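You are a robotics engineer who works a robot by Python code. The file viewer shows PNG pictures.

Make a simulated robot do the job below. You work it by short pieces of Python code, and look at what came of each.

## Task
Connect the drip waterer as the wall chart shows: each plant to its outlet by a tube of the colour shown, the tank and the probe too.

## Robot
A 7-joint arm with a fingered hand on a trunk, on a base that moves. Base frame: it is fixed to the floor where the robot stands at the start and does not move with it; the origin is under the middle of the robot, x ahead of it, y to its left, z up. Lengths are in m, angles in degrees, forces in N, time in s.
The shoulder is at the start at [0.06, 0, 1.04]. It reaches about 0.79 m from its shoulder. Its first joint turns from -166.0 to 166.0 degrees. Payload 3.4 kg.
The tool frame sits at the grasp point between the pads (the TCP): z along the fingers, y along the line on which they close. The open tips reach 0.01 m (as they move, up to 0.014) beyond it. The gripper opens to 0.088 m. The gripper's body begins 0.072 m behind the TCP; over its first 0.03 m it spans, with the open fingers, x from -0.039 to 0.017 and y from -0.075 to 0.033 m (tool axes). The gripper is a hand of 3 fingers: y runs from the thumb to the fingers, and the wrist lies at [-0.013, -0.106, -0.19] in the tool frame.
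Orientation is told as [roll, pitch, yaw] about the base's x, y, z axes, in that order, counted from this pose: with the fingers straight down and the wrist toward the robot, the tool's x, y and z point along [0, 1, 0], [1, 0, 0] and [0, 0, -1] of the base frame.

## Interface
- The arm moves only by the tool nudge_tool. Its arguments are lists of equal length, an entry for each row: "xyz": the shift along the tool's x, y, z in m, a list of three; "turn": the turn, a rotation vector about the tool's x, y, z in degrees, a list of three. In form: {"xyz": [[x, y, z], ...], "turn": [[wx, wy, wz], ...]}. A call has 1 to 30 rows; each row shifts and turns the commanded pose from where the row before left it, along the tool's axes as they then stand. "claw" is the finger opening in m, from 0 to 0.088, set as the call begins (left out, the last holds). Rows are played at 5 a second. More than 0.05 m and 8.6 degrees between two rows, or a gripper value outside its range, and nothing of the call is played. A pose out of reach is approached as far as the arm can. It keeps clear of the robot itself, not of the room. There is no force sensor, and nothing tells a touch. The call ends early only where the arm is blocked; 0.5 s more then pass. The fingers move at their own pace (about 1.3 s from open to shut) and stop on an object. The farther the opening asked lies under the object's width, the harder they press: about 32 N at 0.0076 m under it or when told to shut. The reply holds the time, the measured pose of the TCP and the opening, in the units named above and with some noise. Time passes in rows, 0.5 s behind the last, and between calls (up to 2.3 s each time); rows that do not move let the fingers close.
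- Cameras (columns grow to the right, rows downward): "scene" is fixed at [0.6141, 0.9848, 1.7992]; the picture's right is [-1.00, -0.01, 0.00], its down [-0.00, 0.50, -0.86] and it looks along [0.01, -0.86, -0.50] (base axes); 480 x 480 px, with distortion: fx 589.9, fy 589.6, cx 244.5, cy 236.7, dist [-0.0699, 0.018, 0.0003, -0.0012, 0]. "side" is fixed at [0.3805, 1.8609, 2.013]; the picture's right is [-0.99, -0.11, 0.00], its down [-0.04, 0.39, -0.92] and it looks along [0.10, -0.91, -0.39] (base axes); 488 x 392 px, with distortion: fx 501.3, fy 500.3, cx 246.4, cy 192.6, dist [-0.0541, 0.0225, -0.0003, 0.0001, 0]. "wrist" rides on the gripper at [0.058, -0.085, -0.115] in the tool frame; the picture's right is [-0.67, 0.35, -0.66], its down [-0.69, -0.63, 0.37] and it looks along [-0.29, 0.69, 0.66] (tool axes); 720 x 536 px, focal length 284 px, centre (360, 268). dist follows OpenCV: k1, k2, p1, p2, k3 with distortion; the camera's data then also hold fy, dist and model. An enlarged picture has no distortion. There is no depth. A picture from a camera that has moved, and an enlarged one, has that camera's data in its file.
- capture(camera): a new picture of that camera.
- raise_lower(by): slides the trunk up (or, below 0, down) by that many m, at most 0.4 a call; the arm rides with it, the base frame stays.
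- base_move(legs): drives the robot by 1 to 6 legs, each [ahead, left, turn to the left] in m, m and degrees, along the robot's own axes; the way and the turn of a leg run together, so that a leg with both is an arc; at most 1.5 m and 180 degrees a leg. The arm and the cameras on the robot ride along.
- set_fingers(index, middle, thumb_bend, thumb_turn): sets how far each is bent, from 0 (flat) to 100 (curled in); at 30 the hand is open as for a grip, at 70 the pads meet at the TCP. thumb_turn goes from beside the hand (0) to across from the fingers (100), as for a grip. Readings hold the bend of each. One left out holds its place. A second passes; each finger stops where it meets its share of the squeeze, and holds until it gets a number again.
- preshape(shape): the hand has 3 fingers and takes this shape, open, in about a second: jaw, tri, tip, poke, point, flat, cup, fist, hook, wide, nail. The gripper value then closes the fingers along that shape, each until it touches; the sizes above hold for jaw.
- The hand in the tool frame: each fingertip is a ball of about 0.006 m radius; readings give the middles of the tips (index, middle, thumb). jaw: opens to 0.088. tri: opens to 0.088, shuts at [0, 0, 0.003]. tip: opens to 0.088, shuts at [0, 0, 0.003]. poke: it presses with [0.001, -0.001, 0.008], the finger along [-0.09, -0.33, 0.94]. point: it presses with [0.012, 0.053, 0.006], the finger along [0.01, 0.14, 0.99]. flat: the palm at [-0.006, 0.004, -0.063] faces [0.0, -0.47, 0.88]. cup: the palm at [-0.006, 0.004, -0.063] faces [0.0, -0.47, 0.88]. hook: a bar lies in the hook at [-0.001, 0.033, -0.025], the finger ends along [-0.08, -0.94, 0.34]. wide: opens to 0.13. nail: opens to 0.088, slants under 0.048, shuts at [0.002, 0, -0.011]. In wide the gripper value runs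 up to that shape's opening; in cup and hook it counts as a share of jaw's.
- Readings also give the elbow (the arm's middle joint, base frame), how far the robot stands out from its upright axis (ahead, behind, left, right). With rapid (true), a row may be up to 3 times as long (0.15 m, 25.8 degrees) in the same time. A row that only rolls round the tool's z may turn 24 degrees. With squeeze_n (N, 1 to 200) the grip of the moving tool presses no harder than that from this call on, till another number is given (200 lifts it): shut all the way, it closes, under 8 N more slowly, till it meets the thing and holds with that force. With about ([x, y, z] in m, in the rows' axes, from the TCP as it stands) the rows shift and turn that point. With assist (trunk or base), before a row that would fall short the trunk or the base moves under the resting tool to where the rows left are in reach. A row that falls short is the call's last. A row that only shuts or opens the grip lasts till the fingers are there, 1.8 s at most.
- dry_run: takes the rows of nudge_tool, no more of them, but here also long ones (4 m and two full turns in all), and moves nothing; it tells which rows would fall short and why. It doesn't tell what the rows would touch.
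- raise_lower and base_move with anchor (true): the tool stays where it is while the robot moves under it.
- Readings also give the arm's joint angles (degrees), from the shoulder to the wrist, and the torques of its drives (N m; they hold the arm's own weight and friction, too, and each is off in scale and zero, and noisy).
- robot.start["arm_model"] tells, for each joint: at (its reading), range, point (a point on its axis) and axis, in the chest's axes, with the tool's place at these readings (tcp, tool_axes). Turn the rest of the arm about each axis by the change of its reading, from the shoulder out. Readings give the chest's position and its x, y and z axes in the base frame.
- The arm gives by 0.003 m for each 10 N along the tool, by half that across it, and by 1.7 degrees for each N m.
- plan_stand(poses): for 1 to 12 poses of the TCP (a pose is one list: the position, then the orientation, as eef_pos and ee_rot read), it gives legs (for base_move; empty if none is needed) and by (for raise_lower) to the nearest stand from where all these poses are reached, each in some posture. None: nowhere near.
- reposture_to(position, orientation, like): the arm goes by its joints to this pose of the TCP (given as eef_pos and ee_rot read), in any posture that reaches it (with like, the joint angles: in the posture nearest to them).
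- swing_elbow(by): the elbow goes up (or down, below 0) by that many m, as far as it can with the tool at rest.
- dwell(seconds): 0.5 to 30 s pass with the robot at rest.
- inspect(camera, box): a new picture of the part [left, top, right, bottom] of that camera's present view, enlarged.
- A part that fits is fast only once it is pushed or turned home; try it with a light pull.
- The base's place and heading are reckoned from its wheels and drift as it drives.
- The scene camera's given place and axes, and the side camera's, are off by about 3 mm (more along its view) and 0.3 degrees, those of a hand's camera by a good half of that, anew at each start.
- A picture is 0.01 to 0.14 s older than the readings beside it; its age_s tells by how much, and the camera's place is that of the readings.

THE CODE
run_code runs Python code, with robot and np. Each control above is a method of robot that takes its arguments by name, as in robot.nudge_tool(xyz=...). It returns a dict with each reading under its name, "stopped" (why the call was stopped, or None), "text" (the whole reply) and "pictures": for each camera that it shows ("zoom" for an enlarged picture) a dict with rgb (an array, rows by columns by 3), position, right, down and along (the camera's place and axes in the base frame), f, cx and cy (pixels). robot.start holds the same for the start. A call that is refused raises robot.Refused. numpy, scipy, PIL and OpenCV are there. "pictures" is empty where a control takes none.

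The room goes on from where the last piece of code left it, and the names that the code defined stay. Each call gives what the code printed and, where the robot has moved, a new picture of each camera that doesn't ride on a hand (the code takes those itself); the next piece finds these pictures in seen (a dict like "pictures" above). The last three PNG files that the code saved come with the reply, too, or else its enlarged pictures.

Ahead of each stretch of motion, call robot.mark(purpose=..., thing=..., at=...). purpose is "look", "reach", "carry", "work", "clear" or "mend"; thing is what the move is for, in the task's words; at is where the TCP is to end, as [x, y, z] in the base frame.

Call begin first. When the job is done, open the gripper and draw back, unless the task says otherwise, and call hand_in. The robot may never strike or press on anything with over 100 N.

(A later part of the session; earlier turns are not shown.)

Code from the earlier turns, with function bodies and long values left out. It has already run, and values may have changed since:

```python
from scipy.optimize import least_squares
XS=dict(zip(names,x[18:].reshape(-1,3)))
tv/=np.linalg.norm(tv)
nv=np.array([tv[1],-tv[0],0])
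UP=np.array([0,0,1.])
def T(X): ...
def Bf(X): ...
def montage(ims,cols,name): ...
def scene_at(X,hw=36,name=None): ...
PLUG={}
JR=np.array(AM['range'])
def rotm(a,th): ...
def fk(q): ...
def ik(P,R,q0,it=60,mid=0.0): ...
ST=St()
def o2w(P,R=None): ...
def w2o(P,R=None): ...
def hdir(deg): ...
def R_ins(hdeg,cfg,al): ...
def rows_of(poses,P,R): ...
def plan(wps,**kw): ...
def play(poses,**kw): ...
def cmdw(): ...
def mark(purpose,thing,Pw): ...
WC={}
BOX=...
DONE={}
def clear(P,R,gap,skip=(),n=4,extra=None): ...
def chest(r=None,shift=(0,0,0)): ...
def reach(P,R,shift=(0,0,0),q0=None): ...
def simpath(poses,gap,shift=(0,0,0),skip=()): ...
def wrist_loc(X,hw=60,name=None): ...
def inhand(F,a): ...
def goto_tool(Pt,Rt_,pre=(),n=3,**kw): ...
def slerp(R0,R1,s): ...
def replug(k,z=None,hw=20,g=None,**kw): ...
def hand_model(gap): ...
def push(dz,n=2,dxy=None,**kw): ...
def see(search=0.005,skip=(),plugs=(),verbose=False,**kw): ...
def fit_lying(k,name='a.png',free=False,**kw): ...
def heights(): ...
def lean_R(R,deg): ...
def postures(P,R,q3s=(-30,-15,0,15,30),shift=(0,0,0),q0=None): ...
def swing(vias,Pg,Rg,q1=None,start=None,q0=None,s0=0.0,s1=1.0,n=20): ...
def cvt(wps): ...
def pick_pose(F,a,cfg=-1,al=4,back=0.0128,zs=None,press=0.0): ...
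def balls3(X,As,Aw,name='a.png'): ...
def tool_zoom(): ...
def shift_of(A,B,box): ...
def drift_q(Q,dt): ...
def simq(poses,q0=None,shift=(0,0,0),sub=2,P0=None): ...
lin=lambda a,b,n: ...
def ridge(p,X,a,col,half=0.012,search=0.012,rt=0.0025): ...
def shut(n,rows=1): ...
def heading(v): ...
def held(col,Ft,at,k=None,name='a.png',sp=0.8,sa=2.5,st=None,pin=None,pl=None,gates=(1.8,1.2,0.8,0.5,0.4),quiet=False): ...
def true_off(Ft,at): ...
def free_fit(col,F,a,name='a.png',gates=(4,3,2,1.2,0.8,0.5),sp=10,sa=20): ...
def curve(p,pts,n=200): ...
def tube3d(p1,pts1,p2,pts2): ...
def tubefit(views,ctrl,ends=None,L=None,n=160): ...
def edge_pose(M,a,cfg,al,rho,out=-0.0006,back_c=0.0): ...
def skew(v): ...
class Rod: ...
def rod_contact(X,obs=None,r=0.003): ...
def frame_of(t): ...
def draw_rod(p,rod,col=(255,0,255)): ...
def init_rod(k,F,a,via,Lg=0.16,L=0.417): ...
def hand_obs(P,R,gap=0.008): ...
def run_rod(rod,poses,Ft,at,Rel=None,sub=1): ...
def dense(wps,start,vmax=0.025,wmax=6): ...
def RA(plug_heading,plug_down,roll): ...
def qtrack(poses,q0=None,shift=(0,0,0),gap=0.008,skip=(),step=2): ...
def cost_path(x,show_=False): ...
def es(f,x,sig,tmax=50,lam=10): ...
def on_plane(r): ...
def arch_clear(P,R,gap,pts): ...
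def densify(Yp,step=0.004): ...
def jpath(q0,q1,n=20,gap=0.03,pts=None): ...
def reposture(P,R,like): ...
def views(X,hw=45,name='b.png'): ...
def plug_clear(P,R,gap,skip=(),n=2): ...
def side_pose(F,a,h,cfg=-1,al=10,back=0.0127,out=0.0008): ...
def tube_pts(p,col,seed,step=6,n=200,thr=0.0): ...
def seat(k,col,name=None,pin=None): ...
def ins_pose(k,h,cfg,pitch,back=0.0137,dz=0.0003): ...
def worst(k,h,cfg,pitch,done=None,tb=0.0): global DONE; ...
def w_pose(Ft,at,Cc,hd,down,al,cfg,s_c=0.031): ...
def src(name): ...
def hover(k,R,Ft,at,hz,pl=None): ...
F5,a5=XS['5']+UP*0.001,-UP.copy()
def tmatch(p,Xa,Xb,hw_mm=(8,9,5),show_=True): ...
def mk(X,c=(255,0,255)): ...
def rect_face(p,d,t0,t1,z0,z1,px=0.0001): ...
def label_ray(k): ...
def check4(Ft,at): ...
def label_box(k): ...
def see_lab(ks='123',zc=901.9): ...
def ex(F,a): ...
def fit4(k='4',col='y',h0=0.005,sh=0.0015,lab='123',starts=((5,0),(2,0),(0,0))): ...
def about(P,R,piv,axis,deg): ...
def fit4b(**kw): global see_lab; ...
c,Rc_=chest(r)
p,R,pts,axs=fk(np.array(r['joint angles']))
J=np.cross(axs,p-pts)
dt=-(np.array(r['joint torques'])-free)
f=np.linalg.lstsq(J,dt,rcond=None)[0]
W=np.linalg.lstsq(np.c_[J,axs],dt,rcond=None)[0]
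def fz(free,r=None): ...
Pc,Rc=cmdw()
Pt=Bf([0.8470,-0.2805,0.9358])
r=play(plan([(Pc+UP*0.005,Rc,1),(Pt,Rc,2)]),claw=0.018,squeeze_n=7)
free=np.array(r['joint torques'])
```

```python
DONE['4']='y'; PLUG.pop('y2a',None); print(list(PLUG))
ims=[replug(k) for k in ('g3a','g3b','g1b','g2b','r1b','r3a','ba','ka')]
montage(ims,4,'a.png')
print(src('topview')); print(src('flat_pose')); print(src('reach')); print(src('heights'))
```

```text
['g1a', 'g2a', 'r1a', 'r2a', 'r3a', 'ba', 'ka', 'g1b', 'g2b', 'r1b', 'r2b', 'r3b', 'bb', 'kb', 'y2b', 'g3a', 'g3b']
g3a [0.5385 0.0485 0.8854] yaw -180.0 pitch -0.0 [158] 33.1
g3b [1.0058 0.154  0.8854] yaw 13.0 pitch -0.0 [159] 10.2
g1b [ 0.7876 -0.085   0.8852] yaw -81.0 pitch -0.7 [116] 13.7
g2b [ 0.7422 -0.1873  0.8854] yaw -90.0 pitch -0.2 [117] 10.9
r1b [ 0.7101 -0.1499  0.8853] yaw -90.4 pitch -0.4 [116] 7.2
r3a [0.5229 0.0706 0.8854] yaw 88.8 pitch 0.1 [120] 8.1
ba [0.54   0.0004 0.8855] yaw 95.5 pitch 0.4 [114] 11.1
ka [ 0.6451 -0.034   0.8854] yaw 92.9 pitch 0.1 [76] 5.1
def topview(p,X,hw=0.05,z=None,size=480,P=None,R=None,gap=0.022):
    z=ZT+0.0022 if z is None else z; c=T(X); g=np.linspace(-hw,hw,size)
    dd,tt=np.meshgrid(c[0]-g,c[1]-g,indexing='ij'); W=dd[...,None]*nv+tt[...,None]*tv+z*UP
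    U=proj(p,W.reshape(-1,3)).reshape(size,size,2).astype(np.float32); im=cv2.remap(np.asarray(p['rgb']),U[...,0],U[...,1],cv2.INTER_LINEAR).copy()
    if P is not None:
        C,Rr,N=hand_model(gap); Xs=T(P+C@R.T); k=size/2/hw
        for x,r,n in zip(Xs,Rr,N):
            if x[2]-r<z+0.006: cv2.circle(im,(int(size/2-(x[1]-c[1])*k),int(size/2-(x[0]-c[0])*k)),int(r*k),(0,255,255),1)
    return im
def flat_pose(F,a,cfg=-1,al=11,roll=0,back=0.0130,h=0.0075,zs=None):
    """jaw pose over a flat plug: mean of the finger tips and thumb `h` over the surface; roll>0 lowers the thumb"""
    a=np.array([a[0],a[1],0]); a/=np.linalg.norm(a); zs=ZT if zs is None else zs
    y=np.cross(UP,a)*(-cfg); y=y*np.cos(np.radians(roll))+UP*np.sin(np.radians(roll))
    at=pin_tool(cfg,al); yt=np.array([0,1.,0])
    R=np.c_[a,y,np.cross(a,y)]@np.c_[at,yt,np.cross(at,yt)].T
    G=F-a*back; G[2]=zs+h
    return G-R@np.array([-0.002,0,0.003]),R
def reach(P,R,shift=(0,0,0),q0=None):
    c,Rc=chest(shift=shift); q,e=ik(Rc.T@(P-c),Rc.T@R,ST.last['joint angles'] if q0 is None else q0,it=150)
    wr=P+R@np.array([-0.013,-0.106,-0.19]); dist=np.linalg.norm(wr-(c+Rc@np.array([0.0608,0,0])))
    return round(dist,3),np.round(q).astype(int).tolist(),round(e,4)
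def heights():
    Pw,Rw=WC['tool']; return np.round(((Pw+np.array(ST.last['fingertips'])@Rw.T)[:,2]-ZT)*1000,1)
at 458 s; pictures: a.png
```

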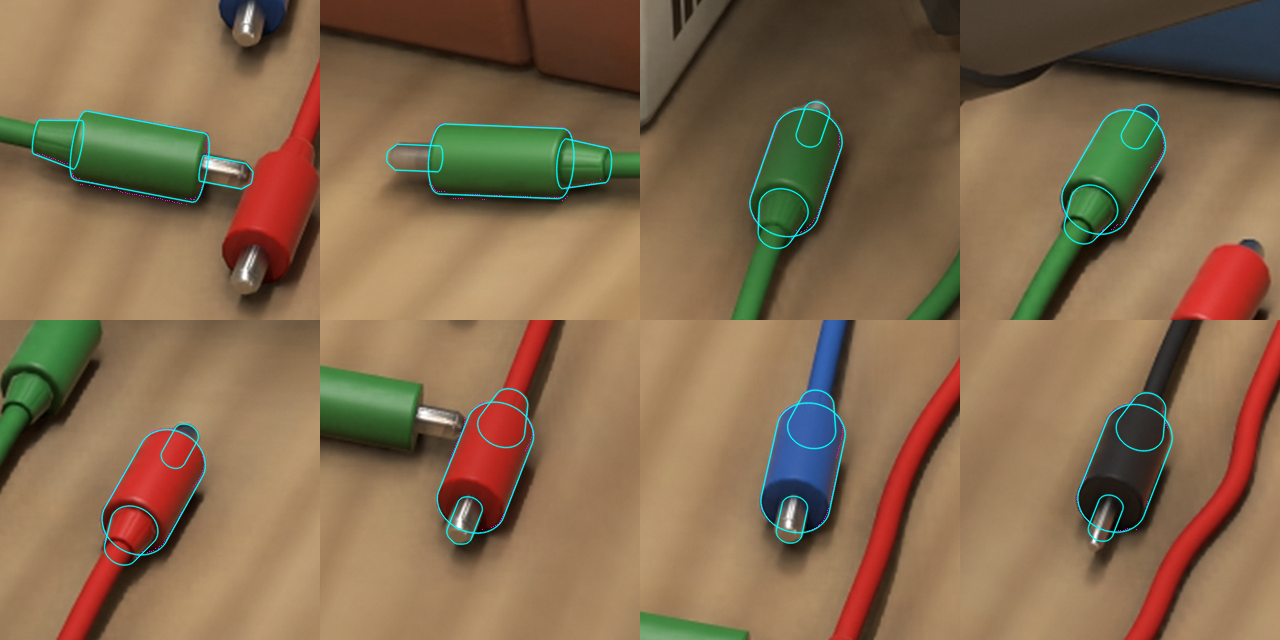

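```python
F,a=PLUG['g3a']
Pq,Rq=pick_pose(F,a,1,3,back=0.0135,press=-0.0003); print(T(Pq),clear(Pq,Rq,0.022,n=3),plug_clear(Pq,Rq,0.022,skip=('g3a',)),reach(Pq,Rq))
def lying_pts():
    """rough axis points of the lying tubes' last 0.15 m"""
    return {k:F_-np.linspace(0.03,0.15,13)[:,None]*a_-UP*0.0035 for k,(F_,a_) in PLUG.items()}
def tube_clear(P,R,gap,skip=()):
    out=[(k,)+arch_clear(P,R,gap,p) for k,p in lying_pts().items() if k not in skip]; return min(out,key=lambda x:x[2])
for h in(-110,-104,-98,-92,-86,-80,-74):
    for p in (9.5,11):
        P,R=ins_pose('3',h,1,p,dz=-0.001); print(h,p,worst('3',h,1,p),tube_clear(P,R,0.008,skip=('g3a',)))
C,Rr,N=hand_model(0.008); print([(np.round(c,3).tolist(),r) for c,r,n in zip(C,Rr,N) if n.startswith('cam')])
```

```text
[0.5502 0.0485 0.8905] [('mtip-table', 1.6), ('mid-table', 7.0), ('palm-table', 70.7)] [('itip-r3a', 9.3), ('thumb-ba', 17.5)] (np.float64(0.31), [-36, 15, -49, 129, -127, -66, 45], 0.0)
-110 9.5 (('cam-pump', -3.7), ('cam-g1b', -1.5), np.float64(0.545)) ('g1b', 'cam', np.float64(20.5))
-110 11 (('cam-pump', -2.0), ('cam-g1b', 0.4), np.float64(0.544)) ('g1b', 'cam', np.float64(21.1))
-104 9.5 (('cam-table', -0.2), ('cam-g1b', -10.4), np.float64(0.523)) ('g1b', 'cam', np.float64(18.5))
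-104 11 (('cam-table', 3.4), ('cam-g1b', -8.1), np.float64(0.522)) ('g1b', 'cam', np.float64(18.8))
-98 9.5 (('cam-table', -0.2), ('cam-g1b', -0.3), np.float64(0.502)) ('g2b', 'cam', np.float64(15.1))
-98 11 (('cam-table', 3.4), ('cam-g1b', 0.6), np.float64(0.501)) ('g2b', 'cam', np.float64(16.6))
-92 9.5 (('cam-table', -0.2), ('cam-g1b', 15.7), np.float64(0.482)) ('g2b', 'cam', np.float64(1.7))
-92 11 (('cam-table', 3.4), ('cam-g1b', 16.0), np.float64(0.482)) ('g2b', 'cam', np.float64(3.9))
-86 9.5 (('cam-table', -0.2), ('cam-r1b', 16.2), np.float64(0.464)) ('g2b', 'cam', np.float64(-7.0))
-86 11 (('cam-table', 3.4), ('cam-r1b', 17.5), np.float64(0.464)) ('g2b', 'cam', np.float64(-3.4))
-80 9.5 (('cam-table', -0.2), ('cam-r1b', 1.3), np.float64(0.448)) ('g2b', 'cam', np.float64(-3.2))
-80 11 (('cam-table', 3.4), ('cam-r1b', 2.8), np.float64(0.448)) ('g2b', 'cam', np.float64(-0.3))
-74 9.5 (('cam-table', -0.2), ('cam-r1b', -8.7), np.float64(0.434)) ('r1b', 'cam', np.float64(5.5))
-74 11 (('cam-table', 3.4), ('cam-r1b', -6.5), np.float64(0.434)) ('r1b', 'cam', np.float64(6.5))
[([0.06, -0.093, -0.122], np.float64(0.0148)), ([0.055, -0.093, -0.122], np.float64(0.008)), ([0.044, -0.087, -0.123], np.float64(0.008)), ([0.032, -0.082, -0.124], np.float64(0.008)), ([0.021, -0.076, -0.124], np.float64(0.008)), ([0.01, -0.07, -0.125], np.float64(0.008))]
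at 458 s; pictures: none, as the robot has not moved
```

```python
print(src('simq')); print(src('dryw')); print(src('postures')); print(src('swing')); print(src('reposture')); print(src('jpath'))
Pw,Rw=WC['tool']; Pc,Rc=cmdw()
wps=[(Pc-hdir(-99)*0.022+UP*0.006,Rc,1.5),(Bf([0.80,-0.16,0.985]),slerp(Rc,Rq,0.2)),(Bf([0.64,0.0,0.975]),slerp(Rc,Rq,0.75)),(Pq+UP*0.03,Rq),(Pq+UP*0.012,Rq,2)]
ps=plan(wps,vmax=0.04,wmax=7); print(simpath(ps,0.022))
c,Rc_=chest(); q=np.array(ST.last['joint angles'])
for Po,Ro in ps:
    P,R=o2w(Po,Ro); q,e=ik(Rc_.T@(P-c),Rc_.T@R,q,it=30); print(np.round(T(P),3),np.round(q).astype(int),round(e,4))
```

```text
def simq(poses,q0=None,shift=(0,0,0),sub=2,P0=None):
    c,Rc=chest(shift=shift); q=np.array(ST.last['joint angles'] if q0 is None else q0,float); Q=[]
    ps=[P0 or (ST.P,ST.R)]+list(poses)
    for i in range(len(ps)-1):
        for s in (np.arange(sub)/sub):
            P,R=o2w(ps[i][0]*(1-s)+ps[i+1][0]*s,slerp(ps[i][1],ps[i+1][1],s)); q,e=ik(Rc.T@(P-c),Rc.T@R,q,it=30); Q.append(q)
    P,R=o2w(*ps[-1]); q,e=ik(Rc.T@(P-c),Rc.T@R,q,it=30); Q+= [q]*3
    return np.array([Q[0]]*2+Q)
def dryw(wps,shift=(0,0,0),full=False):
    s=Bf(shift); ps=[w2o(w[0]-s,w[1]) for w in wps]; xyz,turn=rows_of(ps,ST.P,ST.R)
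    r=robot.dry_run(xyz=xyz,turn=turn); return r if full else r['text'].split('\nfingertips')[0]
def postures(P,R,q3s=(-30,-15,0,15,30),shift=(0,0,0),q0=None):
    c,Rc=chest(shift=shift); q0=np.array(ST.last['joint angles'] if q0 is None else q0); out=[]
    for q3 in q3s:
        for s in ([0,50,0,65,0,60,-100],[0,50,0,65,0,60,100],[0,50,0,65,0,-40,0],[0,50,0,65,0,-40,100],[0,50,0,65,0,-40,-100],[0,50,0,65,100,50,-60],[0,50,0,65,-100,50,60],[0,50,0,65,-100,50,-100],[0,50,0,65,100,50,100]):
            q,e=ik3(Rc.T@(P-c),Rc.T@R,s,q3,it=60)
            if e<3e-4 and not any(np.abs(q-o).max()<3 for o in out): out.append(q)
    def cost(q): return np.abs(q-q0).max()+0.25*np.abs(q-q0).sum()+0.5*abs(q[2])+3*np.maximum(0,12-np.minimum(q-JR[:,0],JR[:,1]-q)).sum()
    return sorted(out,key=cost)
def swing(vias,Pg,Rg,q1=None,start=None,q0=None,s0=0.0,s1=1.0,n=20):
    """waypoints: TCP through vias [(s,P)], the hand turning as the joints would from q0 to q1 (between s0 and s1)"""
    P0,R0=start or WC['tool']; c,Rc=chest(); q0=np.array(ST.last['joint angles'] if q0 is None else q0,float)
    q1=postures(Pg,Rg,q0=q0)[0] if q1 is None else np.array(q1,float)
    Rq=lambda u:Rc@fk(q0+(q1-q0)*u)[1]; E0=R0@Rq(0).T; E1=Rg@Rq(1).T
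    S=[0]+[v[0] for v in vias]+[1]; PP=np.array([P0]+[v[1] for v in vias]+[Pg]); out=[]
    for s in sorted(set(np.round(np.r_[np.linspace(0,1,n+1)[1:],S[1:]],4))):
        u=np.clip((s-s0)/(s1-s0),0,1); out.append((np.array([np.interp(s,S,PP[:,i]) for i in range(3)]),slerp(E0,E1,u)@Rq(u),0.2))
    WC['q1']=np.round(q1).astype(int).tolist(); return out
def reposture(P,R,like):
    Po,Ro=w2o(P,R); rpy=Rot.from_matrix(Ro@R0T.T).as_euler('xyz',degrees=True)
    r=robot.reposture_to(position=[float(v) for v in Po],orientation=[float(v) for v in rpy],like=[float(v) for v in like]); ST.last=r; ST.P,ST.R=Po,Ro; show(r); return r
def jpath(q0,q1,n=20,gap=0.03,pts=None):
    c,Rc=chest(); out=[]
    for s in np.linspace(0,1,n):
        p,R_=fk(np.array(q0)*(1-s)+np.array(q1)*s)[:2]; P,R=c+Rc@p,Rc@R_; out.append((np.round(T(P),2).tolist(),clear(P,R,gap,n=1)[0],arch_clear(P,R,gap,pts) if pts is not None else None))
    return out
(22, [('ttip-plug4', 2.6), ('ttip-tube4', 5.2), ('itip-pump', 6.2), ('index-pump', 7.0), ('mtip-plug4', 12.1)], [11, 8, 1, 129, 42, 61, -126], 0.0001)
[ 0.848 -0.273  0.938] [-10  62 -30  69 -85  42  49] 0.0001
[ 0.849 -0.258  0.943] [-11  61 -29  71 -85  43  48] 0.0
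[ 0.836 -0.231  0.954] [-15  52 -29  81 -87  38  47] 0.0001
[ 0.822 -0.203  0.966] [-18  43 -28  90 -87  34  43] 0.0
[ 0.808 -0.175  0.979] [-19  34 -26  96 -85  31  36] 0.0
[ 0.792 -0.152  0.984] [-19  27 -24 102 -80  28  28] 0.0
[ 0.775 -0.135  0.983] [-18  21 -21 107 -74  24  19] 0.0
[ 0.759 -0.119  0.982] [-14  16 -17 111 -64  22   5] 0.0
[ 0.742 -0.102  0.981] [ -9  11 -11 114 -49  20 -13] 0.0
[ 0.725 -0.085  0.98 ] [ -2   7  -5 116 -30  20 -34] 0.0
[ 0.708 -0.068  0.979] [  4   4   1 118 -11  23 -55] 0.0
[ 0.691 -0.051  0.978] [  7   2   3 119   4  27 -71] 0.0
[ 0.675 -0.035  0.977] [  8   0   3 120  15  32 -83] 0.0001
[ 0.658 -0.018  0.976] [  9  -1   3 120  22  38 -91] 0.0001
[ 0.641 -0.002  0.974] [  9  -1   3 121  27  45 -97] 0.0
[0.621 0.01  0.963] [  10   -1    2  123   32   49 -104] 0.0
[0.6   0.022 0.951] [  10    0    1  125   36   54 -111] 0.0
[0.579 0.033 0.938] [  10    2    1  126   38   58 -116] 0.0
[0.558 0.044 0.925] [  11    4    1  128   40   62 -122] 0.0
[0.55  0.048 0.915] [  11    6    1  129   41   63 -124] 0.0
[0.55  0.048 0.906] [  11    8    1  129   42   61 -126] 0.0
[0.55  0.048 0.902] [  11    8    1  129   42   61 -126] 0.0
at 458 s; pictures: none, as the robot has not moved
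```

```python
mark('clear','yellow plug in outlet 4',o2w(*ps[1])[0]); 
mark('reach','green tube for outlet 3 and plant A',Pq)
r=play(ps,claw=0.024,squeeze_n=14)
Pw,Rw=see(plugs=('r3a','ba','ka','r2b'),verbose=True)
F,a=fit_lying('g3a'); print(T(F),heading(a),heights())
montage([seat('4','y'),seat('5','y'),seat('C','y')],3,'b.png')
```

```text
t 463.2 stopped None TCP(dtz) [0.5491 0.0484 0.9023] off cmd mm [-1.  -0.  -0.2] deg [ 0.   0.1 -0. ] gap 0.0247
  q [10.3, 8.1, 0.2, 129.1, 41.9, 61.0, -126.0] tq [0.28, -5.28, 0.56, -4.63, 0.22, 0.4, 0.0] elbow [ 0.3379 -0.0137  1.296 ] tips [[0.0047, 0.0176, 0.0027], [-0.0089, 0.0178, 0.0033], [0.0, -0.0188, 0.0013]] [59.0, 59.0, 58.0, 100.0]
r3a 0.164 [151] 21.3 [ 3.4 -2.2  0. ] 1.4 True
ba 0.12 [212] 27.1 [ 3.2 -2.1 -0.1] 0.4 True
loc ['pr3a', 'pba'] cost 2.4 tool-reading mm [-0.7  2.2  0.4] tool-cmd [-1.7  2.1  0.3] sd [0.43 0.35 0.86] rot [ 0.01  0.01 -0.  ]
g3a moved mm [2.8 0.1 0.1] deg 2.5 [69] 9.7
[0.5413 0.0486 0.8855] -177.46137950072057 [21.4 20.  22.6]
4 face - socket [-0.21 -0.11 -0.74] tilt [-1.4  0. ] [119] [0.06 0.34 0.22 0.59 0.5 ]
5 face - socket [0.04 0.02 0.37] tilt [ 0.9 -0.1] [107] [0.06 0.35 0.24 0.59 0.49]
C face - socket [ 0.1  -0.04  1.02] tilt [-2.  -0.1] [145] [0.08 0.35 0.23 0.53 0.5 ]
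at 463 s; pictures: scene, side, a.png, b.png
```

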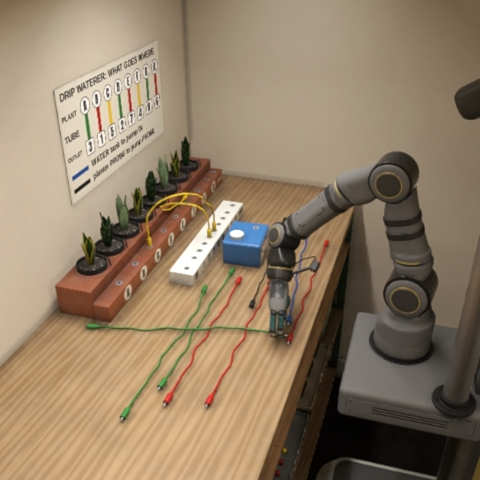

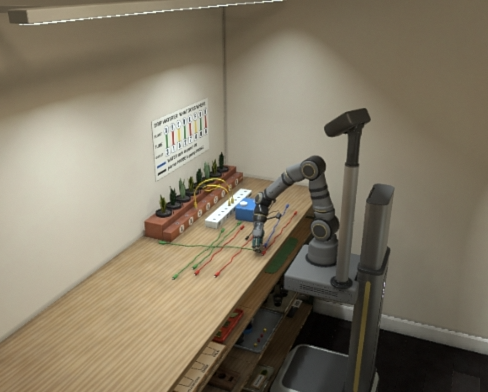

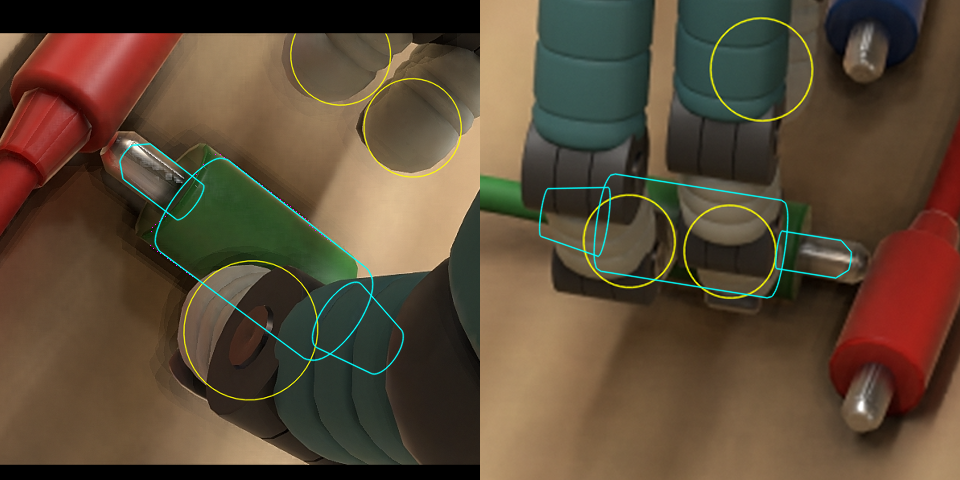

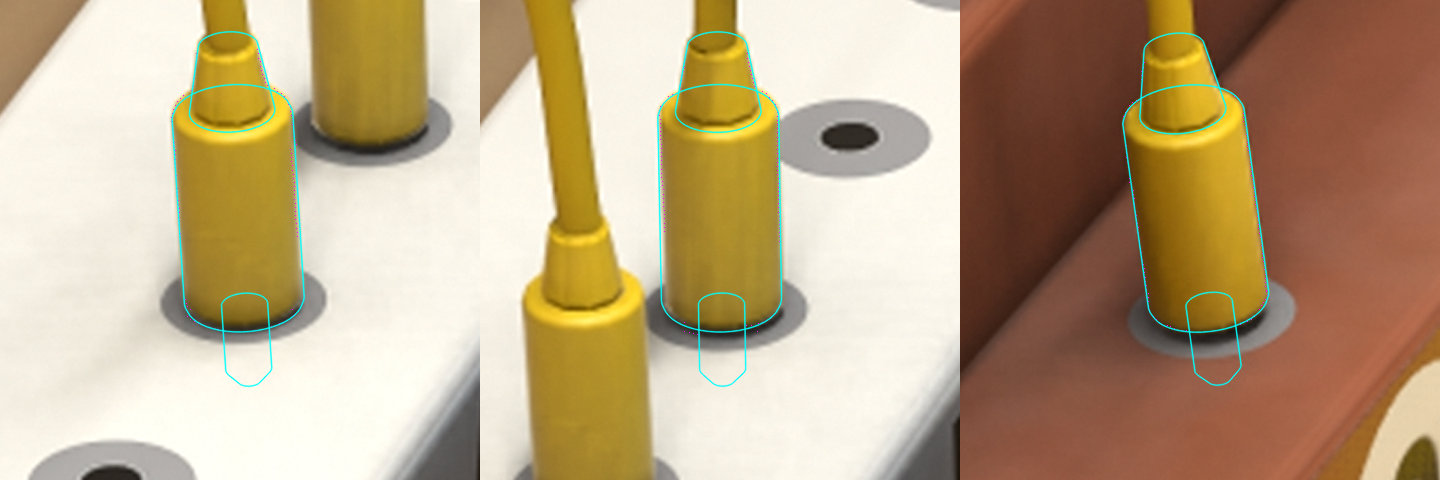

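```python
F,a=PLUG['g3a']; free=np.array(ST.last['joint torques'])
Pq,Rq=pick_pose(F,hdir(180.5),1,2.5,back=0.0133,press=-0.0003); print(np.round(T(Pq-Pw)*1000,1))
r=goto_tool(Pq,Rq,pre=[(Pq+UP*0.005,Rq,1)],n=2); print(fz(free))
Pw,Rw=see(plugs=('r3a','ba')); print(heights(),np.round(T(Pw-Pq)*1000,1))
```

```text
[  1.5  -2.  -12.3]
t 465.1 stopped None TCP(dtz) [0.5514 0.0476 0.8903] off cmd mm [-0.3  1.2  0.1] deg [ 0.2 -0.1 -0.3] gap 0.0247
  q [10.7, 10.2, 0.2, 129.4, 42.9, 59.3, -129.1] tq [0.66, -5.18, 0.05, -4.14, 0.01, -0.23, -0.01] elbow [ 0.3502 -0.018   1.2935] tips [[0.0047, 0.0176, 0.0027], [-0.0102, 0.0179, 0.003], [0.0, -0.0188, 0.0013]] [59.0, 59.0, 58.0, 100.0]
[-1.3  1.3  2.7]
loc ['pr3a', 'pba'] cost 2.3 tool-reading mm [-2.3  1.2 -0.5] tool-cmd [-2.6  2.4 -0.4] sd [0.44 0.37 0.81] rot [-0.   -0.   -0.01]
[8.5 7.5 9.6] [-0.9  0.3 -0.6]
at 465 s; pictures: scene, side, 2513_zoom.png, 2514_zoom.png
```

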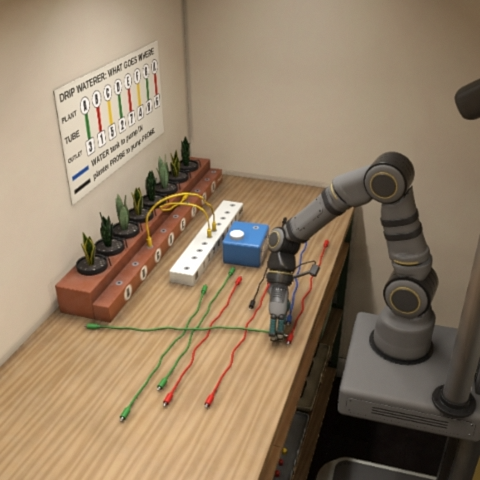

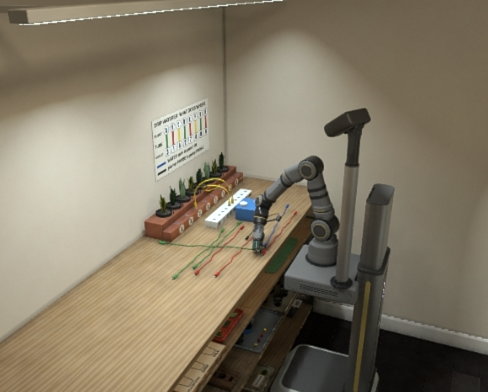

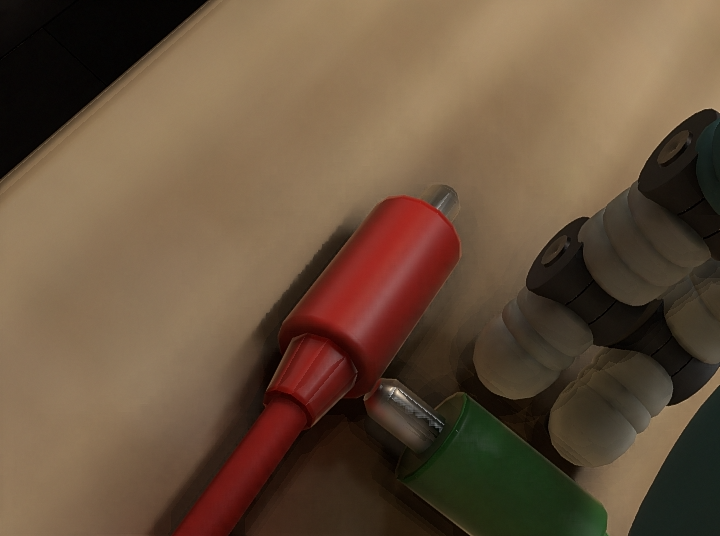

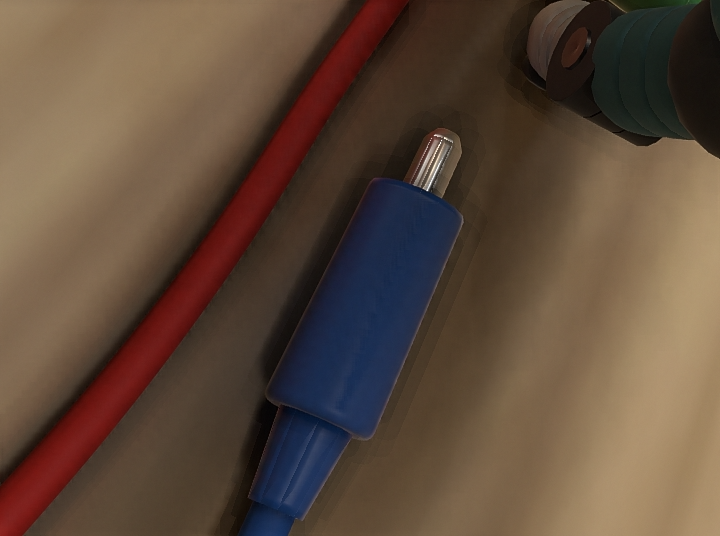

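```python
Pc,Rc=cmdw(); r=play([w2o(Pc+nv*0.0011,Rc)],claw=0.0,squeeze_n=7); shut(14)
Pw,Rw=see(plugs=('r3a','ba')); print(heights(),fz(free))
Ft,at=held('g',*inhand(*PLUG['g3a']),st=2,sp=2,sa=5,gates=(3,2,1.2,0.8,0.5,0.4)); true_off(Ft,at); print(heights())
```

```text
t 465.8 stopped None TCP(dtz) [0.5516 0.0471 0.8897] off cmd mm [-1.1  0.6 -0.5] deg [ 0.3  0.  -0.4] gap 0.0119
  q [10.6, 10.5, 0.3, 129.1, 42.9, 59.3, -128.9] tq [0.3, -5.41, 0.03, -4.34, -0.24, -0.09, 0.06] elbow [ 0.3524 -0.0169  1.2919] tips [[0.0054, 0.0095, 0.0041], [-0.0102, 0.0096, 0.0032], [0.0, -0.0143, 0.0021]] [66.0, 66.0, 63.0, 100.0]
t 466.6 stopped None TCP(dtz) [0.5532 0.0469 0.8899] off cmd mm [ 0.5  0.5 -0.3] deg [ 0.2  0.1 -0.4] gap 0.0098
  q [10.6, 10.5, 0.3, 129.1, 42.9, 59.2, -128.9] tq [0.17, -5.38, 0.52, -4.43, 0.03, 0.26, 0.07] elbow [ 0.3524 -0.0169  1.2919] tips [[0.0052, 0.0082, 0.0032], [-0.0098, 0.0089, 0.0038], [0.0004, -0.0119, 0.0016]] [68.0, 68.0, 64.0, 100.0]
loc ['pr3a', 'pba'] cost 3.2 tool-reading mm [-2.9  2.1 -0.8] tool-cmd [-2.4  2.6 -1.1] sd [0.43 0.37 0.82] rot [ 0.01  0.   -0.01]
[7.3 6.  8.6] [0.3 0.5 1. ]
in hand F [ 0.0119 -0.0023  0.0038] a [ 0.9961 -0.0515  0.0717] alpha 4.1 behind [ 7.3 22.2 11.1] outward [ 0.1 -1.5  1.4] give [-2.4 -2.3 -3. ] sd [0.54 0.58 0.95 1.36 3.74] [40, 35]
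  cost 3.2 scene shift mm [ 1.   0.4 -0.3] tool-cmd [-1.4  3.  -1.4]
  F [0.5393 0.0471 0.8855] heading -176.8 pitch -1.5
  nominal tips: behind [ 6.2 21.1 11.4] outward [-0.1 -1.2 -0. ]
[7.  5.7 8.3]
at 467 s; pictures: scene, side, a.png
```

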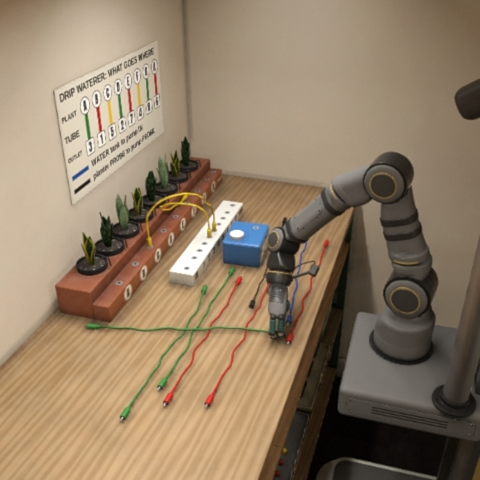

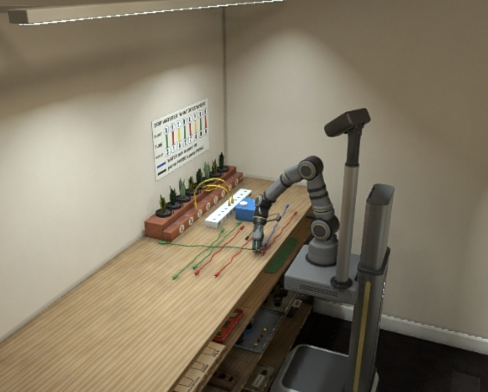

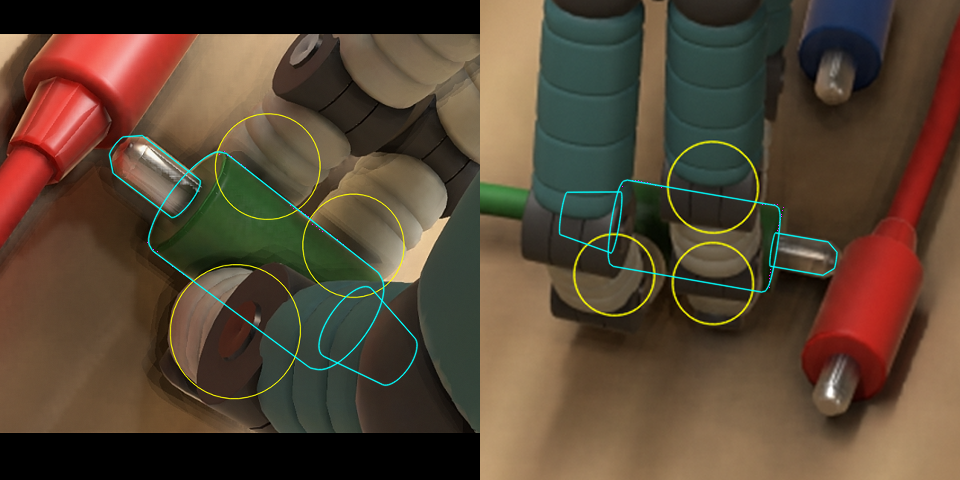

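```python
Ft=np.array([0.0121,-0.0018,0.0041]); at=np.array([0.997,-0.02,0.07]); at/=np.linalg.norm(at)
Ri=R_ins(-94,1,9.5); Ph=hover('3',Ri,Ft,at,0.007); Pw,Rw=WC['tool']
wps=[(Pw+UP*0.012+nv*0.002,Rw,1.5),(Bf([0.57,0.0,0.94]),slerp(Rw,Ri,0.15)),(Bf([0.635,-0.135,0.995]),slerp(Rw,Ri,0.5)),(Bf([0.76,-0.185,1.005]),slerp(Rw,Ri,0.85)),(Ph+UP*0.03+tv*0.008,Ri),(Ph,Ri,2.5)]
ps=plan(cvt(wps),vmax=0.03,wmax=6); print(simpath(ps,0.008))
def qpath(ps,step=2):
    c,Rc_=chest(); q=np.array(ST.last['joint angles'])
    for i,(Po,Ro) in enumerate(ps):
        P,R=o2w(Po,Ro); q0=q; q,e=ik(Rc_.T@(P-c),Rc_.T@R,q,it=30)
        if i%step==0 or i==len(ps)-1: print(i,np.round(T(P),3),np.round(q).astype(int),round(e,4),'dq',round(np.abs(q-q0).max()),clear(P,R,0.008,n=1)[0],plug_clear(P,R,0.008,skip=SKIP,n=1)[0])
SKIP=('g3a',); qpath(ps); print(BOX)
```

```text
(26, [('mtip-table', 5.1), ('mid-table', 10.0), ('cam-table', 17.0), ('itip-pump', 19.0), ('index-pump', 19.2)], [30, 60, 38, 78, -134, 71, 40], 0.0001)
0 [0.553 0.046 0.894] [  11   10    0  129   42   60 -128] 0.0001 dq 1 ('mtip-table', 5.1) ('itip-r3a', 13.4)
2 [0.56  0.031 0.914] [  11    4   -1  130   40   59 -125] 0.0 dq 4 ('mtip-table', 25.4) ('ttip-ba', 25.9)
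4 [ 0.571 -0.001  0.94 ] [  12   -4   -2  132   36   53 -119] 0.0 dq 4 ('mtip-table', 50.7) ('itip-ba', 44.5)
6 [ 0.589 -0.039  0.956] [  14   -9   -3  132   32   46 -114] 0.0 dq 4 ('mtip-table', 67.7) ('itip-ba', 66.3)
8 [ 0.607 -0.077  0.972] [  16  -11   -2  132   28   38 -109] 0.0 dq 4 ('mtip-table', 84.1) ('itip-ka', 74.7)
10 [ 0.625 -0.115  0.987] [  19  -12    0  132   22   28 -102] 0.0 dq 5 ('ttip-tank', 99.8) ('itip-r2b', 89.1)
12 [ 0.651 -0.144  0.998] [ 25  -9   8 131   9  16 -85] 0.0 dq 12 ('ttip-tank', 72.1) ('itip-r2b', 95.0)
14 [ 0.686 -0.158  1.   ] [ 62  -4  49 128 -59  10 -12] 0.0001 dq 48 ('ttip-tank', 58.9) ('itip-r1b', 94.8)
16 [ 0.722 -0.172  1.003] [  61   12   57  122 -103   33   29] 0.0 dq 12 ('itip-tank', 52.1) ('itip-g2b', 97.2)
18 [ 0.757 -0.186  1.006] [  50   27   53  114 -116   54   36] 0.0 dq 10 ('itip-cap', 43.1) ('cam-ka', 101.9)
20 [ 0.804 -0.212  0.994] [  40   43   45   98 -125   66   38] 0.0001 dq 8 ('thumb-cap', 30.9) ('cam-r1b', 77.6)
22 [ 0.848 -0.237  0.978] [  31   57   39   79 -132   71   37] 0.0 dq 9 ('mtip-tube4', 31.9) ('cam-g1b', 40.1)
24 [ 0.849 -0.244  0.955] [  30   60   38   78 -134   71   40] 0.0 dq 1 ('cam-table', 21.5) ('cam-g1b', 23.9)
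25 [ 0.849 -0.245  0.95 ] [  30   60   38   78 -134   71   40] 0.0 dq 1 ('cam-table', 17.0) ('cam-g1b', 21.8)
{'table': (0.476, 1.2, -0.76, 2, 0, 0.8789), 'pump': (0.8195, 0.887, -0.521, -0.08, 0, 0.92), 'tank': (0.672, 0.787, -0.343, -0.212, 0, 0.955), 'cap': (0.728, 0.768, -0.264, -0.224, 0, 0.967), 'ledge': (0.9605, 1.005, -0.733, 0.123, 0, 0.93), 'box': (1.005, 1.104, -0.733, 0.123, 0, 0.963), 'pots': (1.006, 1.1, -0.68, 0.07, 0, 0.996), 'plants': (1.025, 1.09, -0.67, 0.06, 0, 1.09), 'wall': (1.11, 2, -2, 2, 0, 3), 'rwall': (-1, 2, -2, -0.76, 0, 3)}
at 467 s; pictures: none, as the robot has not moved
```

```python
def qcost(ps,q0=None):
    c,Rc_=chest(); q=np.array(ST.last['joint angles'] if q0 is None else q0,float); Q=[q]; em=0
    for Po,Ro in ps:
        P,R=o2w(Po,Ro); q,e=ik(Rc_.T@(P-c),Rc_.T@R,q,it=20); Q.append(q); em=max(em,e)
    Q=np.array(Q); d=np.abs(np.diff(Q,axis=0)); return d.max(),d.sum(),np.abs(Q[:,5]).min(),em,np.round(Q[-1]).astype(int).tolist()
def Rhp(h,pitch,roll=0,cfg=1):
    R=R_ins(h,cfg,pitch); return R@rotm(np.array([0,0,1.]),np.radians(roll))
print(np.round(T(Rw[:,2]),2),np.round(T(Rhp(0,87.5)[:,0]),2),np.round(T(Rw[:,0]),2))
res=[]
for h2,p2 in((-30,75),(-45,70),(-20,55),(-45,50),(-10,40),(-60,60),(-30,35),(-70,75)):
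    for h3,p3 in((-80,25),(-94,35),(-70,12),(-94,15)):
        R2,R3=Rhp(h2,p2),Rhp(h3,p3)
        wps=[(Pw+UP*0.012+nv*0.002,Rw,1.5),(Bf([0.57,0.0,0.94]),slerp(Rw,R2,0.3)),(Bf([0.635,-0.13,0.995]),R2),(Bf([0.76,-0.18,1.005]),R3),(Ph+UP*0.03+tv*0.008,Ri),(Ph,Ri,2.5)]
        ps=plan(cvt(wps),vmax=0.03,wmax=6); res.append((qcost(ps),len(ps),h2,p2,h3,p3,wps))
res.sort(key=lambda x:x[0][1])
for x in res[:8]: print(np.round(x[0][:4],3),x[0][4],x[1:6])
```

```text
[-0.05 -0.   -1.  ] [-1.    0.   -0.04] [-1.   -0.01  0.05]
[ 17.464 494.549   0.039   0.002] [2, 53, -6, 78, 70, -53, -128] (30, -20, 55, -94, 35)
[ 31.141 497.874   1.576   0.003] [15, 54, 14, 78, 60, -61, -132] (27, -45, 70, -80, 25)
[ 28.62  575.235   0.684   0.002] [-20, 62, -41, 78, 93, -36, -124] (28, -30, 75, -80, 25)
[ 31.134 647.604   3.585   0.   ] [-23, 64, -46, 78, 97, -33, -124] (29, -60, 60, -70, 12)
[ 48.827 647.962  10.311   0.   ] [4, 53, -3, 78, -111, 54, 52] (28, -45, 70, -94, 35)
[ 40.964 656.63   11.421   0.   ] [-11, 57, -26, 78, -98, 44, 56] (30, -30, 75, -94, 35)
[ 31.974 659.934  15.028   0.   ] [12, 54, 8, 78, -117, 59, 49] (29, -70, 75, -94, 35)
[ 31.376 677.529   0.71    0.   ] [32, 62, 41, 78, 43, -73, -142] (27, -60, 60, -80, 25)
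at 467 s; pictures: none, as the robot has not moved
```

```python
for q1 in postures(Ph,Ri)[:4]: print(np.round(q1))
q1=[q for q in postures(Ph,Ri,q3s=(0,-10)) if q[5]<0][0]; print(q1)
vias=[(0.07,Pw+UP*0.012+nv*0.002),(0.2,Bf([0.57,0.0,0.94])),(0.48,Bf([0.635,-0.13,0.995])),(0.72,Bf([0.76,-0.18,1.005])),(0.9,Ph+UP*0.03+tv*0.008)]
sw=swing(vias,Ph,Ri,q1=q1,s0=0.06,s1=0.88,n=24); sw[-1]=sw[-1][:2]+(1.5,)
ps=plan(cvt(sw),vmax=0.028,wmax=6); print(qcost(ps)); qpath(ps); print(simpath(ps,0.008))
xyz,turn=rows_of(ps[:30],ST.P,ST.R); print(robot.dry_run(xyz=xyz,turn=turn)['text'][:600])
```

```text
[   5.   53.    0.   78.   68.  -56. -129.]
[  -5.   54.  -15.   78.   77.  -50. -126.]
[ -14.   58.  -30.   78.   86.  -42. -125.]
[  16.   54.   15.   78.   60.  -63. -133.]
[   5.4046   53.3937    0.       77.6484   68.1609  -56.2125 -129.1602]
(np.float64(45.05381983407045), np.float64(711.5881861901269), np.float64(0.5620526650559053), 7.694902536886646e-05, [151, -70, 124, 78, 110, -26, -128])
0 [0.555 0.045 0.901] [  10    8    0  129   42   59 -127] 0.0 dq 3 ('mtip-table', 11.9) ('itip-r3a', 16.9)
2 [0.565 0.015 0.927] [  12   -3   -2  134   40   54 -125] 0.0 dq 5 ('mtip-table', 38.5) ('ttip-ba', 32.7)
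4 [ 0.579 -0.019  0.948] [  13  -10   -3  136   38   46 -122] 0.0 dq 4 ('mtip-table', 60.3) ('itip-ba', 54.5)
6 [ 0.598 -0.057  0.964] [  15  -13   -3  137   37   38 -121] 0.0 dq 5 ('mtip-table', 77.4) ('mtip-ka', 71.4)
8 [ 0.617 -0.095  0.98 ] [  17  -15   -3  138   36   27 -119] 0.0 dq 5 ('mtip-table', 94.8) ('itip-ka', 82.7)
10 [ 0.638 -0.132  0.996] [  19  -14   -1  137   35   15 -116] 0.0 dq 6 ('ttip-tank', 84.3) ('itip-r2b', 93.0)
12 [ 0.679 -0.15   1.   ] [  52   -8   36  133   28    1 -101] 0.0001 dq 31 ('ttip-tank', 63.4) ('itip-r1b', 95.8)
14 [ 0.722 -0.167  1.003] [ 121  -13  108  126   47  -11 -109] 0.0 dq 26 ('ttip-tank', 54.8) ('itip-g2b', 97.5)
16 [ 0.764 -0.185  1.005] [ 130  -33  115  115   57  -14 -102] 0.0 dq 10 ('ttip-cap', 44.2) ('cam-ka', 101.4)
18 [ 0.804 -0.209  0.994] [ 135  -57  112  101   89  -12 -112] 0.0001 dq 22 ('thumb-cap', 31.6) ('cam-r1b', 76.7)
20 [ 0.844 -0.234  0.981] [ 149  -65  123   81  110  -27 -131] 0.0001 dq 10 ('mtip-tube4', 34.4) ('cam-g1b', 43.3)
22 [ 0.849 -0.244  0.954] [ 151  -70  124   78  110  -27 -128] 0.0 dq 2 ('cam-table', 20.2) ('cam-g1b', 23.2)
23 [ 0.849 -0.245  0.95 ] [ 151  -70  124   78  110  -26 -128] 0.0 dq 1 ('cam-table', 17.0) ('cam-g1b', 21.8)
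(24, [('mtip-table', 11.9), ('mid-table', 16.6), ('cam-table', 17.0), ('itip-pump', 19.0), ('index-pump', 19.2)], [151, -70, 124, 78, 110, -26, -128], 0.0001)
every row is in reach
fingertips at the last pose, as now bent (base frame): [[0.74, -0.478, 0.943], [0.74, -0.481, 0.958], [0.721, -0.471, 0.949]]
at 467 s; pictures: scene, side
```

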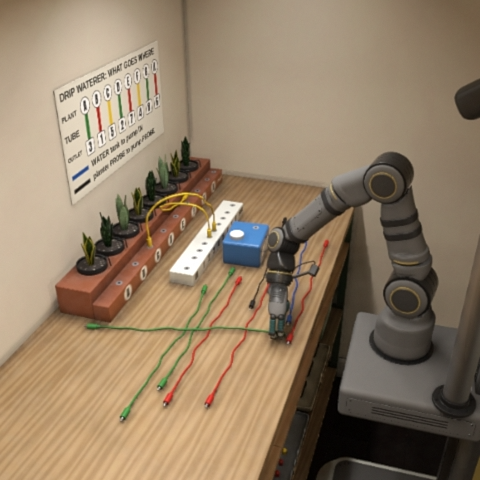

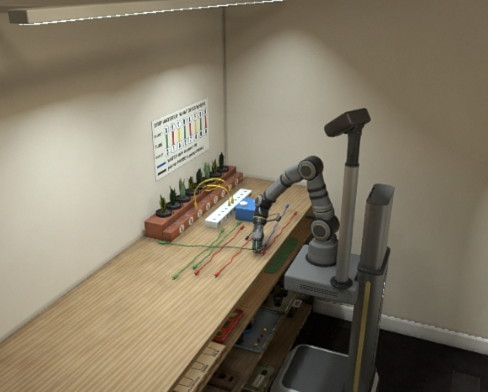

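```python
def jswing(vias,Pg,Rg,q1,start=None,q0=None,s0=0.0,s1=1.0,n=24):
    """TCP through vias; joints 3,5,6,7 run linearly (between s0 and s1), joints 1,2,4 follow the TCP"""
    P0,R0=start or WC['tool']; c,Rc=chest(); q0=np.array(ST.last['joint angles'] if q0 is None else q0,float); q1=np.array(q1,float)
    E0=R0@(Rc@fk(q0)[1]).T; E1=Rg@(Rc@fk(q1)[1]).T; e0=P0-(c+Rc@fk(q0)[0]); e1=Pg-(c+Rc@fk(q1)[0])
    S=[0]+[v[0] for v in vias]+[1]; PP=np.array([P0]+[v[1] for v in vias]+[Pg]); out=[]; q=q0.copy(); Q=[]
    for s in sorted(set(np.round(np.r_[np.linspace(0,1,n+1)[1:],S[1:]],4))):
        u=np.clip((s-s0)/(s1-s0),0,1); P=np.array([np.interp(s,S,PP[:,i]) for i in range(3)]); q[[2,4,5,6]]=(q0+(q1-q0)*u)[[2,4,5,6]]
        def f(x): q[[0,1,3]]=x; return (c+Rc@fk(q)[0]+e0+(e1-e0)*s-P)*100
        so=least_squares(f,q[[0,1,3]].copy()); q[[0,1,3]]=so.x; R=slerp(E0,E1,u)@Rc@fk(q)[1]
        if s<=s0: R=R0
        if s>=s1: R=Rg
        out.append((P,R,0.2)); Q.append(q.copy())
    WC['Q']=np.array(Q); return out
sw=jswing(vias,Ph,Ri,q1,s0=0.06,s1=0.88); sw[-1]=sw[-1][:2]+(1.5,); print(np.round(WC['Q'][::2]).astype(int))
for w_ in sw[::3]: print(np.round(T(w_[0]),3),'z head',round(heading(w_[1][:,2])),'pitch',round(np.degrees(np.arcsin(-w_[1][2,2]))),'pin',np.round(T(w_[1][:,0]),2))
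ps=plan(cvt(sw),vmax=0.028,wmax=6); print(qcost(ps)); qpath(ps); print(simpath(ps,0.008))
```

```text
[[  11    9    0  130   43   59 -129]
 [  11    4    0  133   44   56 -129]
 [  14  -11    0  141   46   44 -129]
 [  14  -16    0  145   47   38 -129]
 [  16  -20    0  147   50   27 -129]
 [  16  -21    0  147   53   15 -129]
 [  16  -18    0  145   55    3 -129]
 [  15  -14    0  142   56   -3 -129]
 [  11   -3    0  134   59  -14 -129]
 [   7    8    0  124   62  -26 -129]
 [   6   16    0  117   63  -34 -129]
 [   5   28    0  105   65  -44 -129]
 [   4   45    0   85   68  -56 -129]
 [   5   50    0   80   68  -56 -129]
 [   5   53    0   78   68  -56 -129]]
[0.553 0.049 0.896] z head -179 pitch 87 pin [-1.   -0.01  0.05]
[0.56  0.029 0.917] z head -36 pitch 79 pin [-0.98  0.12 -0.16]
[ 0.572 -0.004  0.942] z head -39 pitch 66 pin [-0.89  0.25 -0.38]
[ 0.601 -0.062  0.966] z head -50 pitch 51 pin [-0.7   0.38 -0.6 ]
[ 0.63  -0.12   0.991] z head -61 pitch 40 pin [-0.51  0.43 -0.74]
[ 0.667 -0.143  0.998] z head -67 pitch 34 pin [-0.43  0.42 -0.8 ]
[ 0.732 -0.169  1.003] z head -74 pitch 25 pin [-0.3   0.35 -0.89]
[ 0.775 -0.189  1.001] z head -81 pitch 19 pin [-0.19  0.29 -0.94]
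[ 0.836 -0.226  0.983] z head -92 pitch 10 pin [ 0.01  0.17 -0.99]
[ 0.848 -0.239  0.961] z head -94 pitch 10 pin [ 0.01  0.16 -0.99]
(np.float64(10.360581454897698), np.float64(371.0156861989239), np.float64(1.9338598113463965), 0.0006446800731620846, [4, 53, -2, 78, 68, -55, -128])
0 [0.554 0.046 0.898] [  10    8    0  129   42   59 -128] 0.0 dq 2 ('mtip-table', 9.5) ('itip-r3a', 15.3)
2 [0.56  0.03  0.915] [  11   -2   -1  136   44   52 -129] 0.0 dq 5 ('mtip-table', 27.0) ('ttip-ba', 26.1)
4 [0.567 0.009 0.932] [  12  -11   -1  141   46   44 -129] 0.0 dq 4 ('mtip-table', 44.5) ('ttip-ba', 37.2)
6 [ 0.578 -0.016  0.947] [  13  -18   -2  145   47   35 -129] 0.0 dq 4 ('mtip-table', 61.1) ('itip-ba', 53.9)
8 [ 0.595 -0.05   0.961] [  14  -20   -2  147   49   25 -129] 0.0 dq 5 ('mtip-table', 76.6) ('itip-ka', 70.2)
10 [ 0.613 -0.087  0.977] [  15  -20   -2  147   52   14 -129] 0.0 dq 6 ('mtip-table', 93.2) ('itip-ka', 78.3)
12 [ 0.633 -0.127  0.994] [  14  -17   -2  144   54    2 -129] 0.0 dq 6 ('ttip-tank', 90.3) ('itip-r2b', 92.4)
14 [ 0.681 -0.151  1.   ] [  10   -6   -2  135   56  -12 -127] 0.0 dq 7 ('ttip-tank', 63.1) ('itip-r1b', 95.9)
16 [ 0.734 -0.172  1.004] [   8    8    0  124   60  -26 -128] 0.0 dq 7 ('ttip-cap', 52.0) ('itip-g2b', 98.4)
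18 [ 0.785 -0.197  0.999] [   5   24    0  109   63  -40 -128] 0.0 dq 8 ('ttip-cap', 32.8) ('cam-ka', 88.4)
20 [ 0.825 -0.222  0.987] [   4   40   -1   92   67  -51 -128] 0.0 dq 9 ('thumb-tank', 30.6) ('cam-r1b', 59.2)
22 [ 0.849 -0.242  0.963] [   4   52   -2   78   69  -55 -130] 0.0 dq 4 ('mtip-tube4', 27.2) ('cam-g1b', 28.2)
24 [ 0.849 -0.245  0.95 ] [   4   53   -2   78   68  -55 -128] 0.0 dq 0 ('cam-table', 17.0) ('cam-g1b', 21.8)
(25, [('mtip-table', 9.5), ('mid-table', 14.3), ('cam-table', 17.0), ('itip-pump', 19.0), ('index-pump', 19.2)], [4, 53, -2, 78, 68, -55, -128], 0.0006)
at 467 s; pictures: none, as the robot has not moved
```

```python
print(JR.T)
vias=[(0.07,Pw+UP*0.012+nv*0.002),(0.2,Bf([0.575,-0.005,0.935])),(0.46,Bf([0.635,-0.14,0.99])),(0.72,Bf([0.76,-0.185,1.005])),(0.9,Ph+UP*0.03+tv*0.008)]
sw=jswing(vias,Ph,Ri,q1,s0=0.2,s1=0.89); sw[-1]=sw[-1][:2]+(1.5,); print(WC['Q'].max(0).round(),WC['Q'].min(0).round())
ps=plan(cvt(sw),vmax=0.028,wmax=6); qc=qcost(ps); sp_=simpath(ps,0.008); print(qc,sp_)
if qc[0]<15 and sp_[1][0][1]>4 and len(ps)<=30:
    mark('carry','green tube to outlet 3',ins_pose('3',-94,1,10)[0])
    r=play(ps); free=np.array(r['joint torques'])
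    Pw,Rw=see(); print('tool-target',np.round(T(Pw-Ph)*1000,1))
    Ft,at=held('g',Ft,at,k='3',st=2.0,sp=1.5,sa=5,gates=(3,2,1.2,0.8,0.5,0.4)); true_off(Ft,at)
```

```text
[[-164.  -84. -147.    2. -164. -115. -172.]
 [ 164.  118.  147.  147.  164.  115.  172.]]
[  24.   53.    0.  138.   68.   59. -129.] [   5.  -14.    0.   78.   43.  -56. -129.]
(np.float64(10.45173677309731), np.float64(414.77978943565404), np.float64(1.5161259914746066), 8.60613440698033e-05, [2, 53, -5, 78, 70, -53, -128]) (27, [('mtip-table', 12.2), ('cam-table', 17.0), ('mid-table', 17.1), ('itip-pump', 19.0), ('index-pump', 19.2)], [2, 53, -5, 78, 70, -53, -128], 0.0001)
t 472.7 stopped None TCP(dtz) [ 0.8495 -0.2449  0.949 ] off cmd mm [ 0.3  0.  -1.3] deg [-0.   0.2 -0. ] gap 0.0087
  q [-7.8, 55.7, -20.4, 77.5, 78.7, -46.6, -125.0] tq [0.21, -11.86, -1.4, -5.71, -0.36, -0.57, 0.09] elbow [0.5046 0.0159 1.1622] tips [[0.0066, 0.0083, 0.0026], [-0.0084, 0.0088, 0.003], [0.0019, -0.0118, 0.0018]] [68.0, 68.0, 64.0, 100.0]
loc [] cost 0 tool-reading mm [-1.3 -0.2  0.2] tool-cmd [-1.  -0.1 -1.1] sd [1. 1. 1.] rot [0. 0. 0.]
tool-target [ 0.4 -3.1  0.3]
in hand F [ 0.0122 -0.0029  0.0045] a [ 0.9832 -0.1169  0.1405] alpha 8.1 behind [ 7.1 21.9  9.5] outward [ 1.  -1.5  1.2] give [-2.  -3.1 -3.2] sd [0.35 1.37 0.29 3.32 2.32] [39, 49]
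  cost 6.5 scene shift mm [-1.7  0.6 -2.3] tool-cmd [-2.7  0.5 -3.4]
  pin tip - socket mm [-3.31 -3.41  4.79] face - socket [-2.26 -3.69 14.23] tilt deg [-6.3  1.7]
  nominal tips: behind [ 6.6 21.4 11.8] outward [ 0.  -2.1 -0.2]
at 473 s; pictures: scene, side, a.png
```

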